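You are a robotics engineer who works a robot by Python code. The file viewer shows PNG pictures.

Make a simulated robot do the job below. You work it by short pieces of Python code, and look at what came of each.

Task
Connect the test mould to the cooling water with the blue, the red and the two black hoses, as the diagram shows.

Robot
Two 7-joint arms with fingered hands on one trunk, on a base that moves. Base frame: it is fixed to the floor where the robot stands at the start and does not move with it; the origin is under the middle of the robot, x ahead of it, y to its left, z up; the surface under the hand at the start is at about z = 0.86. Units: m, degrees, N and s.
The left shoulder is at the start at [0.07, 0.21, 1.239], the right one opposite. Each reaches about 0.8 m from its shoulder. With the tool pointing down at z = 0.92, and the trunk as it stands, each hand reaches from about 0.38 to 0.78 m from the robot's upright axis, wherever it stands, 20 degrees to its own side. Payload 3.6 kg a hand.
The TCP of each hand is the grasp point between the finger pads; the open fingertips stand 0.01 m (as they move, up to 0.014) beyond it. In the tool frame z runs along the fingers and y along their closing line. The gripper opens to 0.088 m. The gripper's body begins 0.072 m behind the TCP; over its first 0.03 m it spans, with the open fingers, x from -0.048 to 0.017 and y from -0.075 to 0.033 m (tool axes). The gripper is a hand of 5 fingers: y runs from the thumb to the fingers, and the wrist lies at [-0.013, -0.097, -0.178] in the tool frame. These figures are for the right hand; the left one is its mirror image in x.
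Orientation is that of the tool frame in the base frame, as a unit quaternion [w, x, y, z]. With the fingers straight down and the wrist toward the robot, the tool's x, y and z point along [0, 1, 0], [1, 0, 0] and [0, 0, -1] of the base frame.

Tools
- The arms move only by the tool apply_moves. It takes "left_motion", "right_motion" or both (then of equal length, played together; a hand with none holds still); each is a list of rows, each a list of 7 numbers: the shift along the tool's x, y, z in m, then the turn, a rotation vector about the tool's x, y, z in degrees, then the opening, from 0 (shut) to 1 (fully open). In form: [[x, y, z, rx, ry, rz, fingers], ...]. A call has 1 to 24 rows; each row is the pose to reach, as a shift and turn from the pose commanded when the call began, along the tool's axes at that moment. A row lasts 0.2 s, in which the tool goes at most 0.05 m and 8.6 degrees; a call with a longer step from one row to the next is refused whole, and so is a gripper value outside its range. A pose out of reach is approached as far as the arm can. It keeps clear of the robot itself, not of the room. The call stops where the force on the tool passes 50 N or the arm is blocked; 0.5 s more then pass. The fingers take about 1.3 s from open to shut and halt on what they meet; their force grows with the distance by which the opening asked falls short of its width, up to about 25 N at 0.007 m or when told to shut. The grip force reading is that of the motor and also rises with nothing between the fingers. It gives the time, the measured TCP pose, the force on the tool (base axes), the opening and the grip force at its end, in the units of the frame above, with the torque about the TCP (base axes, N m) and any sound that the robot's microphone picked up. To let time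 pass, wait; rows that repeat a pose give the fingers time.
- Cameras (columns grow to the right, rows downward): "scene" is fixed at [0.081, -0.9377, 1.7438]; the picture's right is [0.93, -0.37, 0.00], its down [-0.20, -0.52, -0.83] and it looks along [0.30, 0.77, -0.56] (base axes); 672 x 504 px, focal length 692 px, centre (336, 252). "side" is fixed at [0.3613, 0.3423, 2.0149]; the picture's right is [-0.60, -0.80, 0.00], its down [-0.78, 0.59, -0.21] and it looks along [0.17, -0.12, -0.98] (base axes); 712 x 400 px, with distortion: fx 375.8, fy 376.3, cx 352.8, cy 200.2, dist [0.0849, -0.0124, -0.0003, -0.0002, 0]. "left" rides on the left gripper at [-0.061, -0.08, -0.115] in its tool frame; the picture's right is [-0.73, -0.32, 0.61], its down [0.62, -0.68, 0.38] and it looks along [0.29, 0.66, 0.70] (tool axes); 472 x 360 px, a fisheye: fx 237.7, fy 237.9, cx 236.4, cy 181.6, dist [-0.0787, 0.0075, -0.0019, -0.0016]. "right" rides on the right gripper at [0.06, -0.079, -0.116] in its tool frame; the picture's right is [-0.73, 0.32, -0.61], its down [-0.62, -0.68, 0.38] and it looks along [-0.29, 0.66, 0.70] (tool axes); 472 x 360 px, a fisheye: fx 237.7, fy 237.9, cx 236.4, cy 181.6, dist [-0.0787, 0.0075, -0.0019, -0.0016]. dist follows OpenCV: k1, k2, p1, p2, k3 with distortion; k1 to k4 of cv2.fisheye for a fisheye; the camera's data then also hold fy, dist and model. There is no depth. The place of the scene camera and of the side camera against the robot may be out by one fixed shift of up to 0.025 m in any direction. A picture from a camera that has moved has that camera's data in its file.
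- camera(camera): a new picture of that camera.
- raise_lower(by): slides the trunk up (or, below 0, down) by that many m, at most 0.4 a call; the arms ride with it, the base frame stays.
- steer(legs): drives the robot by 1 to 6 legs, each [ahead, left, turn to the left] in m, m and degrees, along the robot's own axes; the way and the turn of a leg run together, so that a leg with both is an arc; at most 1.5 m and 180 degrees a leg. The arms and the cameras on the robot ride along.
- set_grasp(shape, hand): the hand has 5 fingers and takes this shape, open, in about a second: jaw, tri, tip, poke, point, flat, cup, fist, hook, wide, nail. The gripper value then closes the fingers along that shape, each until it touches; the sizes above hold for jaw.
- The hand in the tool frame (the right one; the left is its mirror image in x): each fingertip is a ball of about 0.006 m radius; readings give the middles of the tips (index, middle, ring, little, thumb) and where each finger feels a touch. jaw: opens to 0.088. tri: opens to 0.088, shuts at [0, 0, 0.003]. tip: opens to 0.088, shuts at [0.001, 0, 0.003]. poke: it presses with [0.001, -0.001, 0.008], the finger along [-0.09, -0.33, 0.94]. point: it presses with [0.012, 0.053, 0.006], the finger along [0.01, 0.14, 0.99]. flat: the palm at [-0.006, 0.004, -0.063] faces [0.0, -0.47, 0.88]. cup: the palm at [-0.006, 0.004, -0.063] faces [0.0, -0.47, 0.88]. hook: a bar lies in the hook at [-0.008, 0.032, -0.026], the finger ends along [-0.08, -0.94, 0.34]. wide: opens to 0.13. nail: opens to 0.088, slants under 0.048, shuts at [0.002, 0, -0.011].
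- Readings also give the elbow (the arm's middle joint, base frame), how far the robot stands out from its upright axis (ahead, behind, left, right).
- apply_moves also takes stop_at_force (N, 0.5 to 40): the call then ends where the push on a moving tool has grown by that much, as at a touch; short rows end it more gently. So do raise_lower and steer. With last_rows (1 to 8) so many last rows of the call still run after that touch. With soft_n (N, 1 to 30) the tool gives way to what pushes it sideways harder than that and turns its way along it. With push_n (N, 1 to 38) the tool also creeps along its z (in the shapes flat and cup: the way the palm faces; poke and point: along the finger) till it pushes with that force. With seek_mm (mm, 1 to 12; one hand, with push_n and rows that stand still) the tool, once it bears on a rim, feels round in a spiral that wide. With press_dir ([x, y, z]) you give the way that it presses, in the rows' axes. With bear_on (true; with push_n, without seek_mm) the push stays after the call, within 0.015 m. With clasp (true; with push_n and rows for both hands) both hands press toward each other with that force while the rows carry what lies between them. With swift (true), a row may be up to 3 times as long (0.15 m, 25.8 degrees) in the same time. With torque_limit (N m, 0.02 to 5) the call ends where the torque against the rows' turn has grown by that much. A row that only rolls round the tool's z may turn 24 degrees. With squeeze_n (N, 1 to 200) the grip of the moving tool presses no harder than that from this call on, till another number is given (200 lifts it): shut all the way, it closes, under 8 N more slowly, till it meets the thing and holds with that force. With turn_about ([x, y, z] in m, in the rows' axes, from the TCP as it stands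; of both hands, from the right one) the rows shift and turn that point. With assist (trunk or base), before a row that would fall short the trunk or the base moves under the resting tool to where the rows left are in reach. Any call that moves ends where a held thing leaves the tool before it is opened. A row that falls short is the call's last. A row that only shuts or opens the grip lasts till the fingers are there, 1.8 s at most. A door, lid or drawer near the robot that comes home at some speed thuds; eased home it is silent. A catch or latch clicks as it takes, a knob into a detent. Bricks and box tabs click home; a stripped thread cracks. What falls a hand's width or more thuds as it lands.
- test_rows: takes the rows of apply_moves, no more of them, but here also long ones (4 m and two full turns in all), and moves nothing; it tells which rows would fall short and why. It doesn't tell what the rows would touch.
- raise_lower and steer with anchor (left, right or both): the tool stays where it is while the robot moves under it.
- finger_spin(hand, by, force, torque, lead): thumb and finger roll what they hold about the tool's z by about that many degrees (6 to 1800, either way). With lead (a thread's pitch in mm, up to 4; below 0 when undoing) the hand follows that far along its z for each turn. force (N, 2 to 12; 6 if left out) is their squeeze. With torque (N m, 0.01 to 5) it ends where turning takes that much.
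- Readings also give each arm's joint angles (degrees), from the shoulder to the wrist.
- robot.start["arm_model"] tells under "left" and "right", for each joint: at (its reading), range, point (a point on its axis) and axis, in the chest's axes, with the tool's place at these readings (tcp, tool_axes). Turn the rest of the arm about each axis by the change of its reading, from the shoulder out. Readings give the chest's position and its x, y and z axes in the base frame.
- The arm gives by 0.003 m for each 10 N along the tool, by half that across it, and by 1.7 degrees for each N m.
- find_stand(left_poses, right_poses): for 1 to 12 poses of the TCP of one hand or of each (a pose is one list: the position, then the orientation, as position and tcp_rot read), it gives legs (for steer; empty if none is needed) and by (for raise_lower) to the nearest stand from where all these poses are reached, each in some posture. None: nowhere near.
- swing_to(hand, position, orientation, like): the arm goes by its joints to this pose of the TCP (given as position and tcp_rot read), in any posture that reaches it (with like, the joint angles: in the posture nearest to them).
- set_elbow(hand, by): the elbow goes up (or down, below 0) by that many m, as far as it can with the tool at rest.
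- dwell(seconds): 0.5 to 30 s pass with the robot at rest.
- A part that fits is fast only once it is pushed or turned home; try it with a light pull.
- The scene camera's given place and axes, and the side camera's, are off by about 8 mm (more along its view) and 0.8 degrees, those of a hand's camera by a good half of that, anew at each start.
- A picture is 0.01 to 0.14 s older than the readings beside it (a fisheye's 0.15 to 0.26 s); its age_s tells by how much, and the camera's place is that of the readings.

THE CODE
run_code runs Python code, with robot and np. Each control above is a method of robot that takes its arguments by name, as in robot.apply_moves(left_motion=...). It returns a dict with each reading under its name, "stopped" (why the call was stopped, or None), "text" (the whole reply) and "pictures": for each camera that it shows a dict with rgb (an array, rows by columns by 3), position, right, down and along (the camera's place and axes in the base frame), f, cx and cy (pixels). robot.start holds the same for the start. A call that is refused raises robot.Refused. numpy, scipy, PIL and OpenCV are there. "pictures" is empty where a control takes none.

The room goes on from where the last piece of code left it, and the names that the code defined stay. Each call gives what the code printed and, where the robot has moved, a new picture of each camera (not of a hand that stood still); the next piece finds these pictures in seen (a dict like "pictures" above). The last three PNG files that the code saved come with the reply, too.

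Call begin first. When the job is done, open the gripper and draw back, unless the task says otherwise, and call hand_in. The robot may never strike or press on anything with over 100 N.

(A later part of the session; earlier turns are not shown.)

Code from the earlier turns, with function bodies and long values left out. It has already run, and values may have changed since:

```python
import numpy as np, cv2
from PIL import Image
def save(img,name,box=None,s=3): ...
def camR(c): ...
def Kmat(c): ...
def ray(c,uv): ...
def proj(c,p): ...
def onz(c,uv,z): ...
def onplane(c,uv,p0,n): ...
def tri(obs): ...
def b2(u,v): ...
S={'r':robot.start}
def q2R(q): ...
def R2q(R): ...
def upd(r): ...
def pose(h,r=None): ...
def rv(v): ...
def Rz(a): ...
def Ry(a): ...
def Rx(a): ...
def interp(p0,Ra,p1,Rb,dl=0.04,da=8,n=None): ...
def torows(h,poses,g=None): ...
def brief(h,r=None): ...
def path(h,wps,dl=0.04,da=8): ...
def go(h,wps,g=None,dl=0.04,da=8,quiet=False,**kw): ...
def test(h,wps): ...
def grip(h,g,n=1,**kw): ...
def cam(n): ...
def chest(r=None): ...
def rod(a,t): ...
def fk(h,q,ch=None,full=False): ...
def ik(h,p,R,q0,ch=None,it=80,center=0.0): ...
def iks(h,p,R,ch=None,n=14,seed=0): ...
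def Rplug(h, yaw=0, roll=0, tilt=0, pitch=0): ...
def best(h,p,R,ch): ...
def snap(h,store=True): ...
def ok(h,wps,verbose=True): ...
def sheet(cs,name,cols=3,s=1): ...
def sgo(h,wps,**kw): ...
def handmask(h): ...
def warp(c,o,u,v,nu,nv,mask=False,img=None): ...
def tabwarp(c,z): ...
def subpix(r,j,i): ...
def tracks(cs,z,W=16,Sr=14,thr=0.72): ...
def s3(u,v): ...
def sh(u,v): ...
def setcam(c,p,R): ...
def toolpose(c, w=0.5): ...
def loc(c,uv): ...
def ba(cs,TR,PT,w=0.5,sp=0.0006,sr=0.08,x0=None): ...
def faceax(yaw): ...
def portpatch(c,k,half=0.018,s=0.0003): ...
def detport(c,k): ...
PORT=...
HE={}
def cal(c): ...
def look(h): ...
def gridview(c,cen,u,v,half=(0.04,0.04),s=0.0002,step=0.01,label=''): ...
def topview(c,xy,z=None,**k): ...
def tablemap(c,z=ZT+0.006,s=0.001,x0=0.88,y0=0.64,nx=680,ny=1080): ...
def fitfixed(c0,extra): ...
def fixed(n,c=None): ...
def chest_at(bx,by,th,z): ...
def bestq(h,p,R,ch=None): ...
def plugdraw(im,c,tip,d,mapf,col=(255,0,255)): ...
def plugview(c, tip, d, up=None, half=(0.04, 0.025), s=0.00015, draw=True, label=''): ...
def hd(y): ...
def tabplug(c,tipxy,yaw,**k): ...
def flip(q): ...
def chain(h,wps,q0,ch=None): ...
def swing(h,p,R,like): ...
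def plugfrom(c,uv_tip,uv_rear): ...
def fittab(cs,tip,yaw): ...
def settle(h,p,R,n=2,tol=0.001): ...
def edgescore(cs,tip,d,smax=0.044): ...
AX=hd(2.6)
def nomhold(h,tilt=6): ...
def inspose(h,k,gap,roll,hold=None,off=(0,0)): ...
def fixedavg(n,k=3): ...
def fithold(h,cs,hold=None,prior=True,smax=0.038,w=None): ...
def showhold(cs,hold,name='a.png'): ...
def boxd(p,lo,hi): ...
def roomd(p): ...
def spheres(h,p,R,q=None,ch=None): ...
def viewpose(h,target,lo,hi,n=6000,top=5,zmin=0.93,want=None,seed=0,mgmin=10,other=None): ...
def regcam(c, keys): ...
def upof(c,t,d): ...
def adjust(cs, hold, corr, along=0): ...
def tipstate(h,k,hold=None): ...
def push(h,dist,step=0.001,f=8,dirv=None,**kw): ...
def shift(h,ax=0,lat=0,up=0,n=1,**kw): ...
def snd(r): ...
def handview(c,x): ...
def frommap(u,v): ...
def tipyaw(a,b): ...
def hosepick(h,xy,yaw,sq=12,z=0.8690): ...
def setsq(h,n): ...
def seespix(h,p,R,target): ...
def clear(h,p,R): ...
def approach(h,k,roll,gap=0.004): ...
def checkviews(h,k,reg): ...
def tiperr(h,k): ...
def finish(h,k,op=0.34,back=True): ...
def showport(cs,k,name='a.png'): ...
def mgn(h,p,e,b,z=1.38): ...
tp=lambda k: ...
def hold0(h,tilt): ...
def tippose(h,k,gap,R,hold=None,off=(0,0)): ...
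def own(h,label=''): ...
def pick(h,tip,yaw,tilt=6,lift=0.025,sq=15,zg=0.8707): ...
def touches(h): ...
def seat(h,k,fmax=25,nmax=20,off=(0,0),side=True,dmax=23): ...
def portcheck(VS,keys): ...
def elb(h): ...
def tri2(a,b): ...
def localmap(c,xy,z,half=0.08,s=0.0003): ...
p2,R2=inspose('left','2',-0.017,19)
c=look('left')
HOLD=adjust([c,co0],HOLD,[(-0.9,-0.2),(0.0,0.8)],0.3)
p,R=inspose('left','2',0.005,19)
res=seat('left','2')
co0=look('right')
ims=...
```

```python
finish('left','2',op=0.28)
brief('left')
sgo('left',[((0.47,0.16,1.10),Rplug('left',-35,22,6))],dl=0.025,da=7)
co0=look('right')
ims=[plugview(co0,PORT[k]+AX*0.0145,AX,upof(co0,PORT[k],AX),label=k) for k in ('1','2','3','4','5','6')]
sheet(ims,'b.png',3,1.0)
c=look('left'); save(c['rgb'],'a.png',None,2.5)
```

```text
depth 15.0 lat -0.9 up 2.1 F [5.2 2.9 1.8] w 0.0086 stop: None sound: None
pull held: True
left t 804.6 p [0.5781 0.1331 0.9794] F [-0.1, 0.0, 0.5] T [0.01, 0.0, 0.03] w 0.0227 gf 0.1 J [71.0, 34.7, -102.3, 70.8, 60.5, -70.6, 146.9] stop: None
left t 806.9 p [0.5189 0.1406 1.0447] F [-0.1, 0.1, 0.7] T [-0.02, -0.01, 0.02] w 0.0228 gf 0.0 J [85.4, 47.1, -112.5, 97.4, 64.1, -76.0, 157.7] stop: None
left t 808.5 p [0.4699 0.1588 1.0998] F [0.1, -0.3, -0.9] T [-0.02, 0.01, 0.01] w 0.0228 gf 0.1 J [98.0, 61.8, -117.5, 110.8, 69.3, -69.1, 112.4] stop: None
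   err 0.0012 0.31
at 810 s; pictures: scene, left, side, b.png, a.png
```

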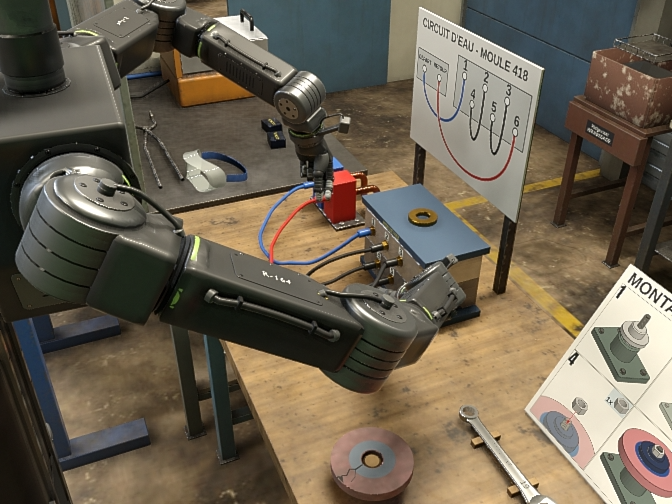

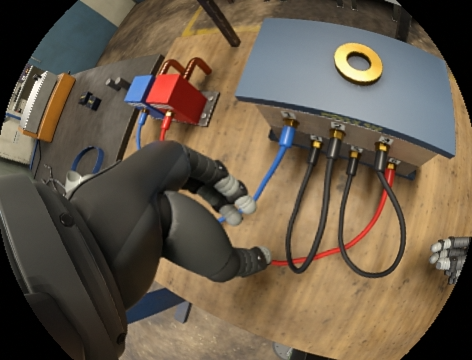

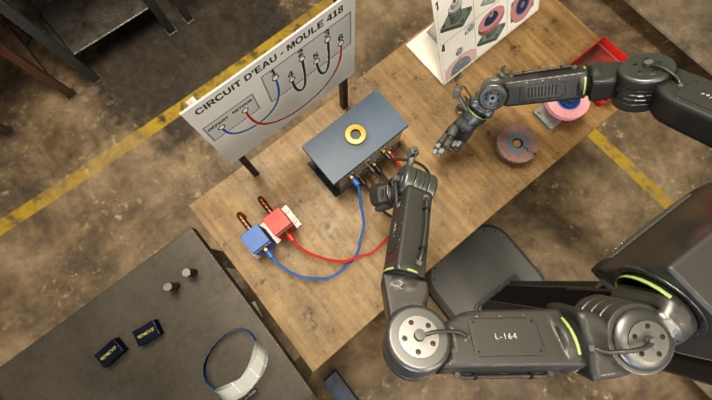

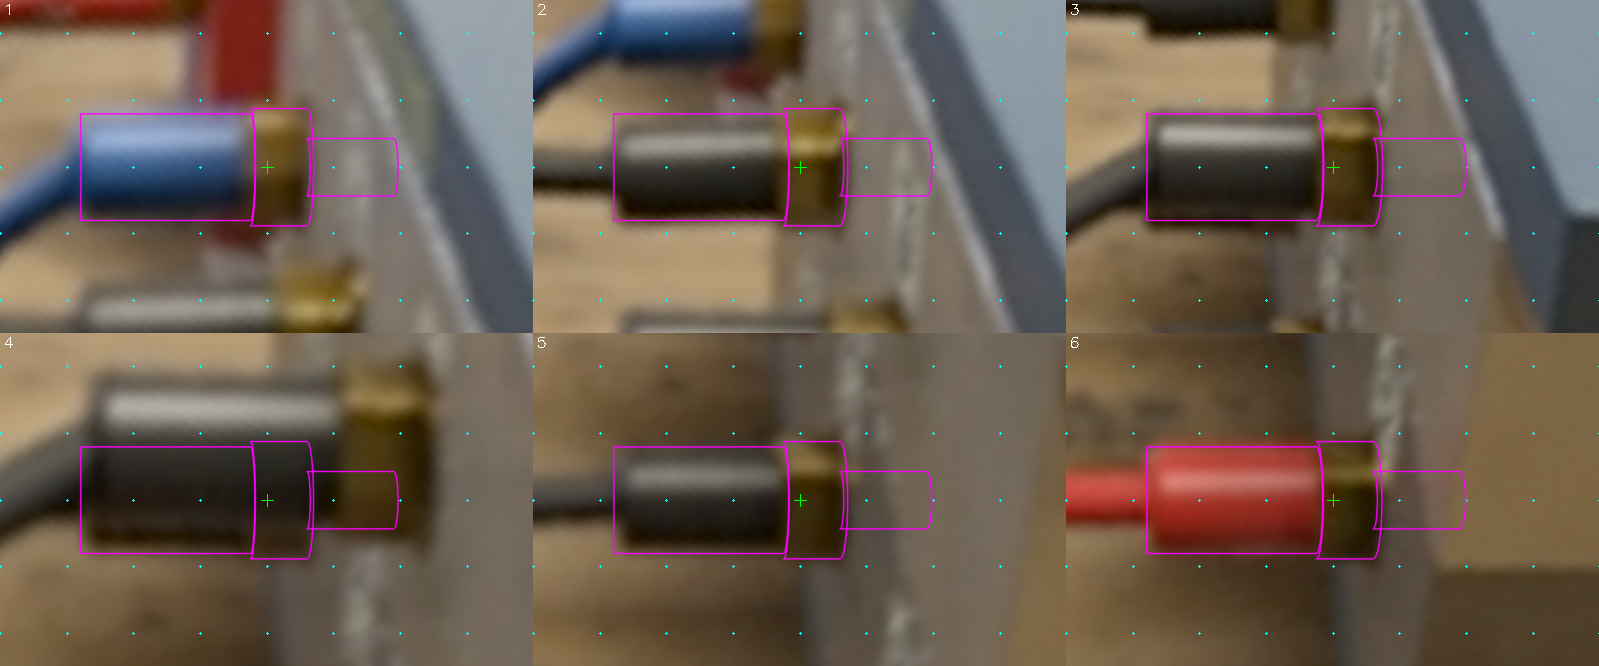

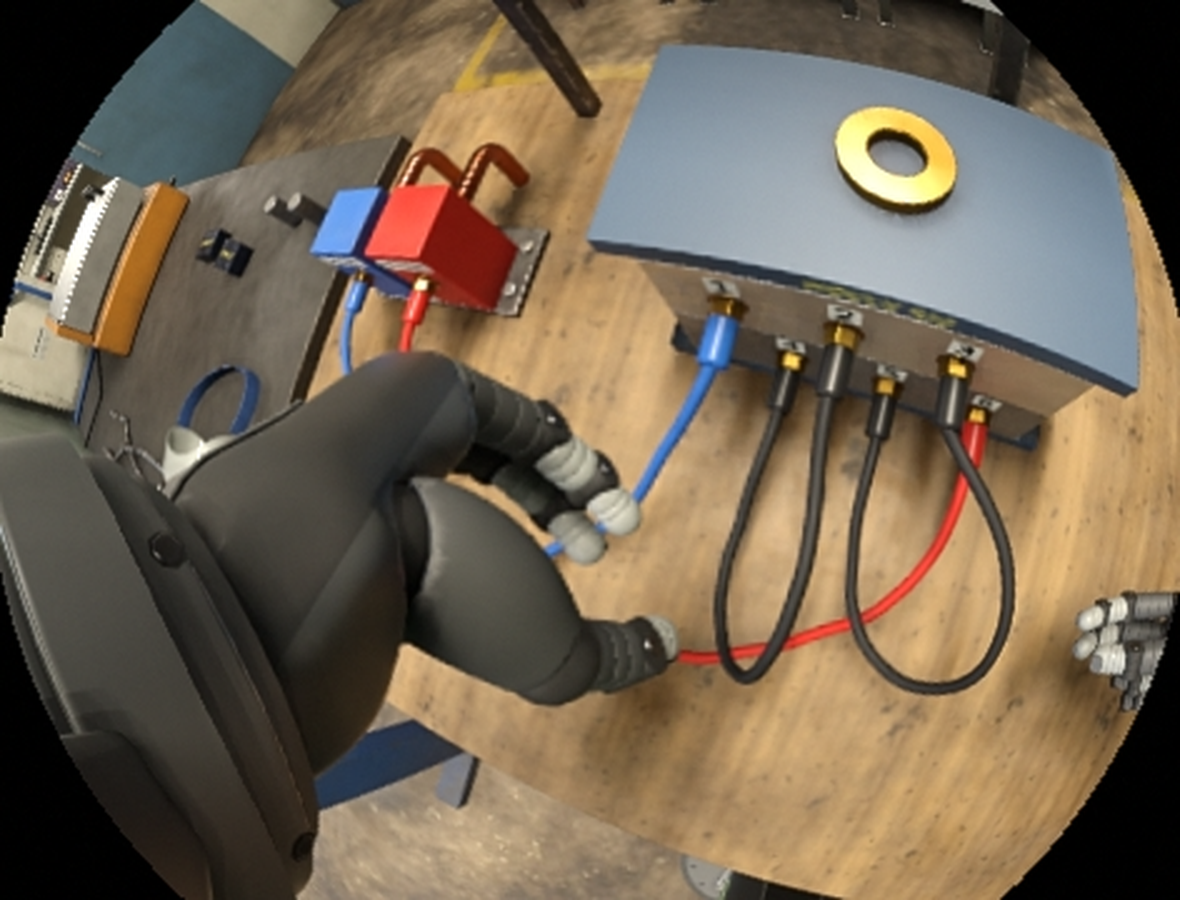

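```python
sgo('right',[((0.49,-0.14,1.03),Rplug('right',60,62,28)),((0.46,-0.30,1.09),Rplug('right',78,30,12)),((0.45,-0.38,1.14),Rplug('right',90,12,5))],dl=0.03,da=7)
sgo('left',[((0.45,0.17,1.15),Rplug('left',-70,20,6))],dl=0.025,da=7)
grip('left',1.0,2); grip('right',1.0,2)
r=upd(robot.steer(legs=[[-0.15,0.08,0]])); print(r['stopped'],r['robot x, y, heading'])
r=upd(robot.dwell(seconds=4)); snd(r); brief('left'); brief('right')
cC=fixedavg('scene'); cS=fixed('side'); c=look('left')
ims=[plugview(c,PORT[k]+AX*0.0145,AX,upof(c,PORT[k],AX),label=k) for k in ('D','R','4')]
sheet(ims,'c.png',3,1.0)
Image.fromarray(cC['rgb']).crop((240,0,560,350)).resize((1120,1225),Image.LANCZOS).save('b.png')
s0=robot.start['pictures']['side']['rgb']
Image.fromarray(np.vstack([s0,cS['rgb']])).resize((1068,1200),Image.LANCZOS).save('a.png')
```

```text
right t 813.2 p [ 0.4515 -0.3818  1.1397] F [0.3, 0.0, -0.6] T [0.02, -0.01, 0.01] w 0.0261 gf 0.1 J [88.9, 70.6, -101.8, 121.9, 63.1, -61.6, 61.2] stop: None
   err 0.0024 0.30
left t 814.9 p [0.4489 0.171  1.15  ] F [0.7, 0.6, 0.3] T [-0.02, -0.01, 0.01] w 0.0228 gf 0.0 J [103.1, 71.4, -114.7, 116.2, 73.6, -65.5, 71.6] stop: None
   err 0.0015 0.24
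None [-0.1637, -0.0494, 0.2]
left t 827.8 p [0.2961 0.253  1.1485] F [-0.6, -0.1, -0.2] T [0.0, 0.03, -0.02] w 0.0813 gf 0.1 J [103.0, 71.3, -114.7, 116.1, 73.7, -65.5, 71.7] stop: None
right t 827.8 p [ 0.2976 -0.2995  1.1394] F [-0.2, -0.2, 0.0] T [0.01, -0.02, -0.03] w 0.0819 gf 0.0 J [88.9, 70.6, -101.8, 121.9, 63.1, -61.6, 61.2] stop: None
at 829 s; pictures: scene, right, left, side, c.png, b.png, a.png
```

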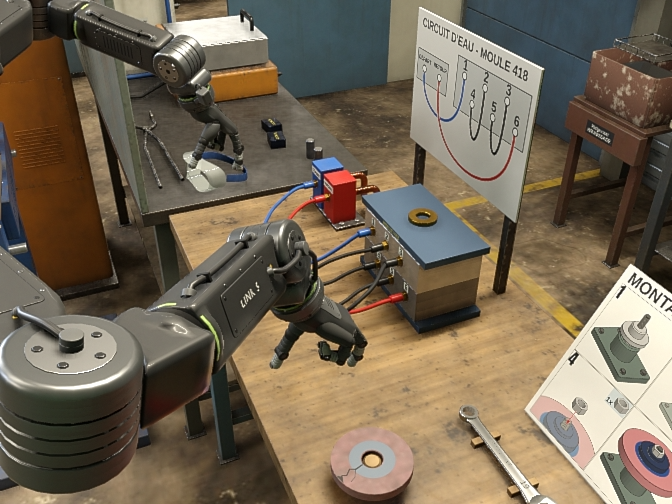

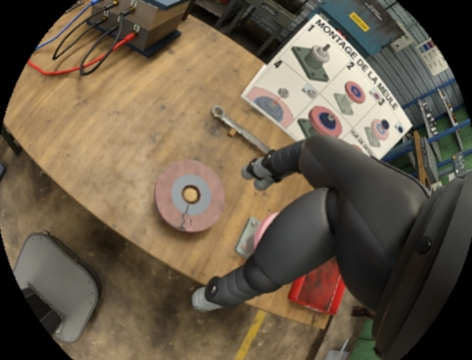

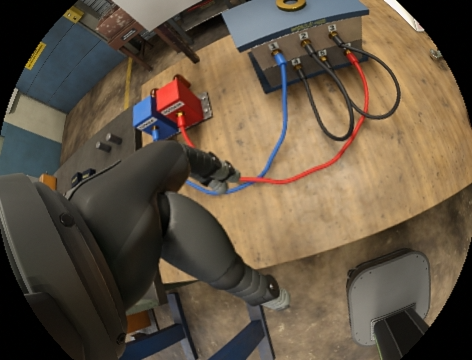

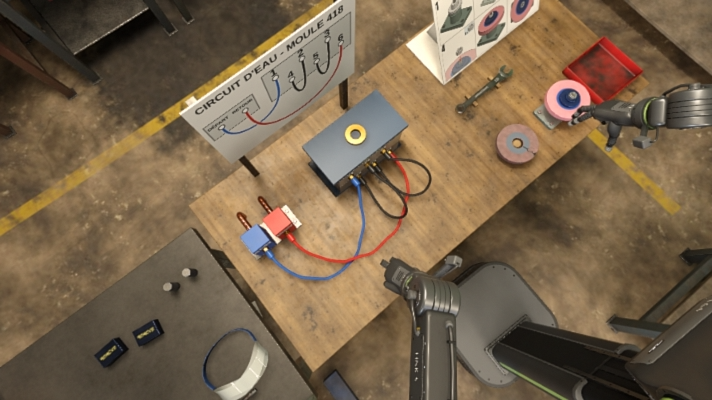

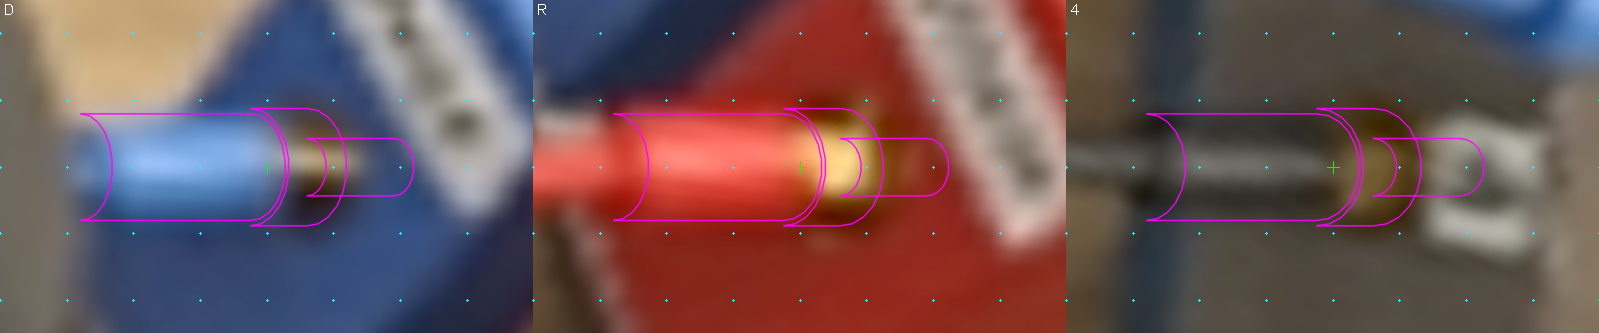

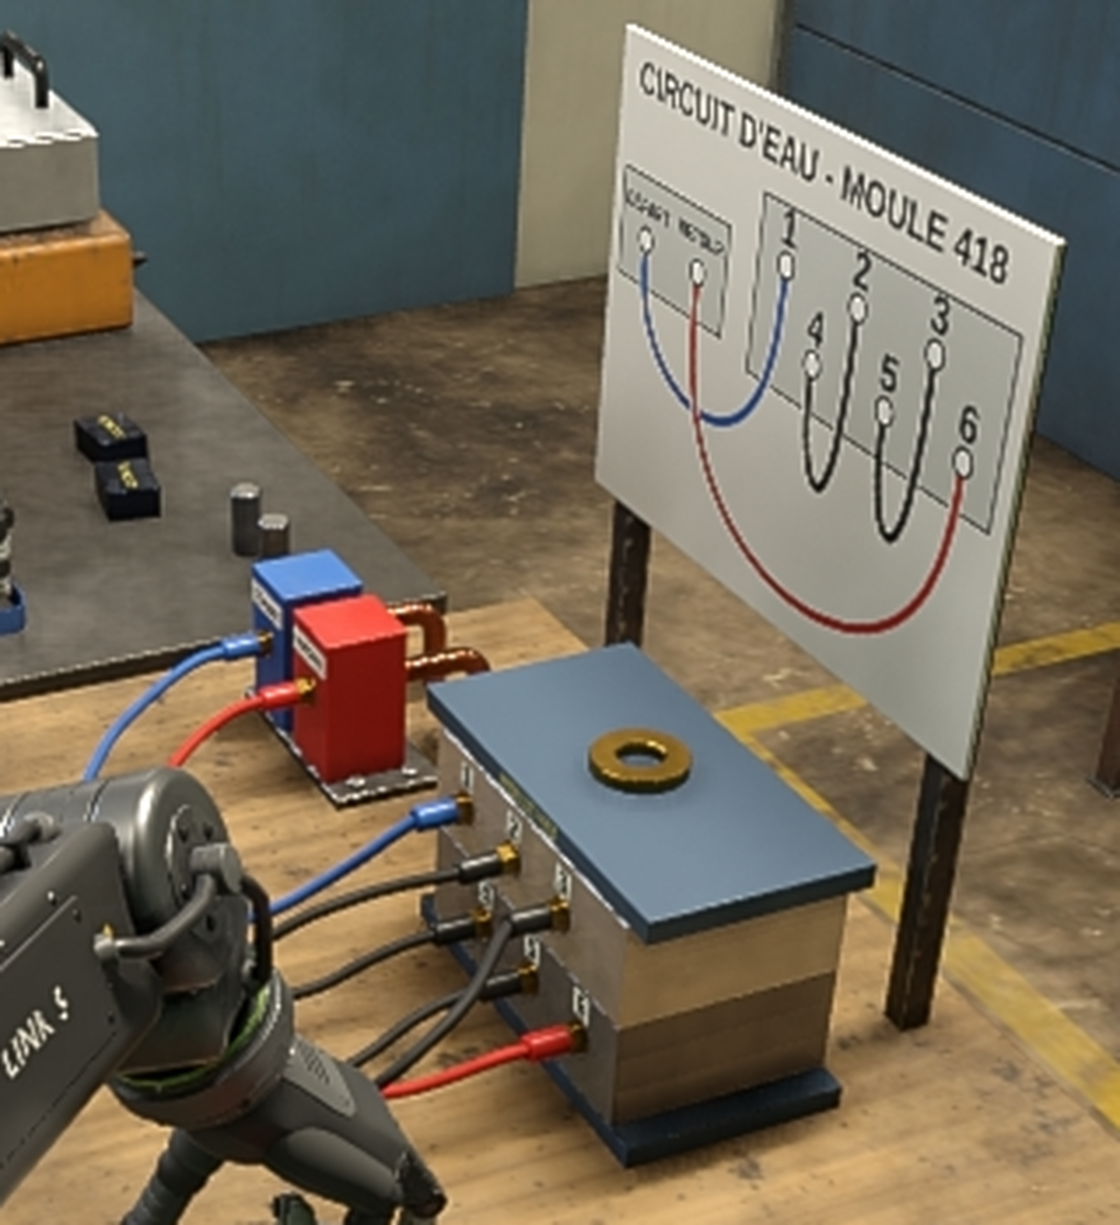

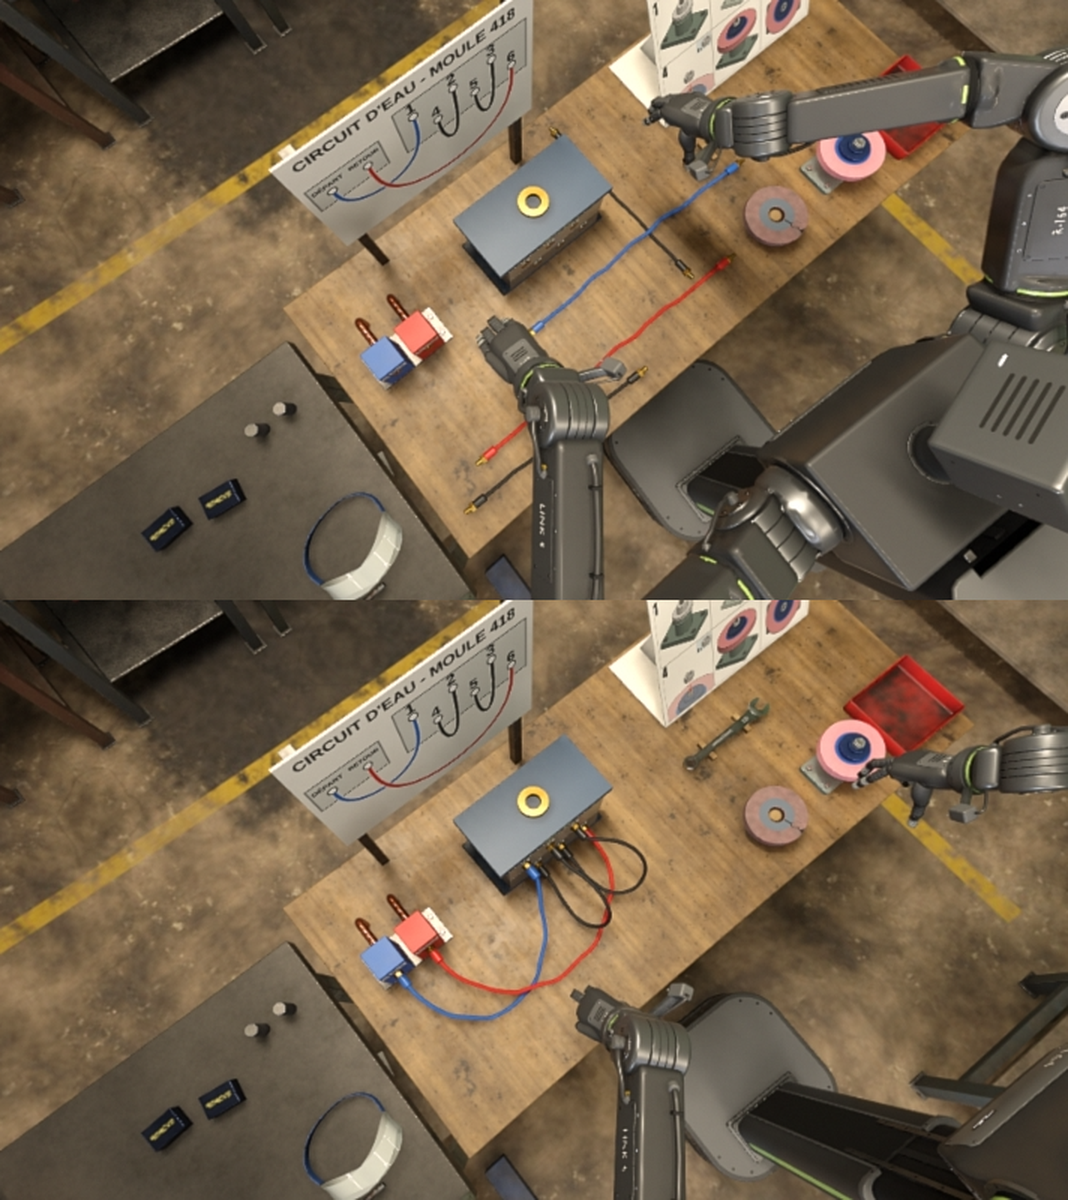

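Request:
hand_in()

```text
Handed in.
```

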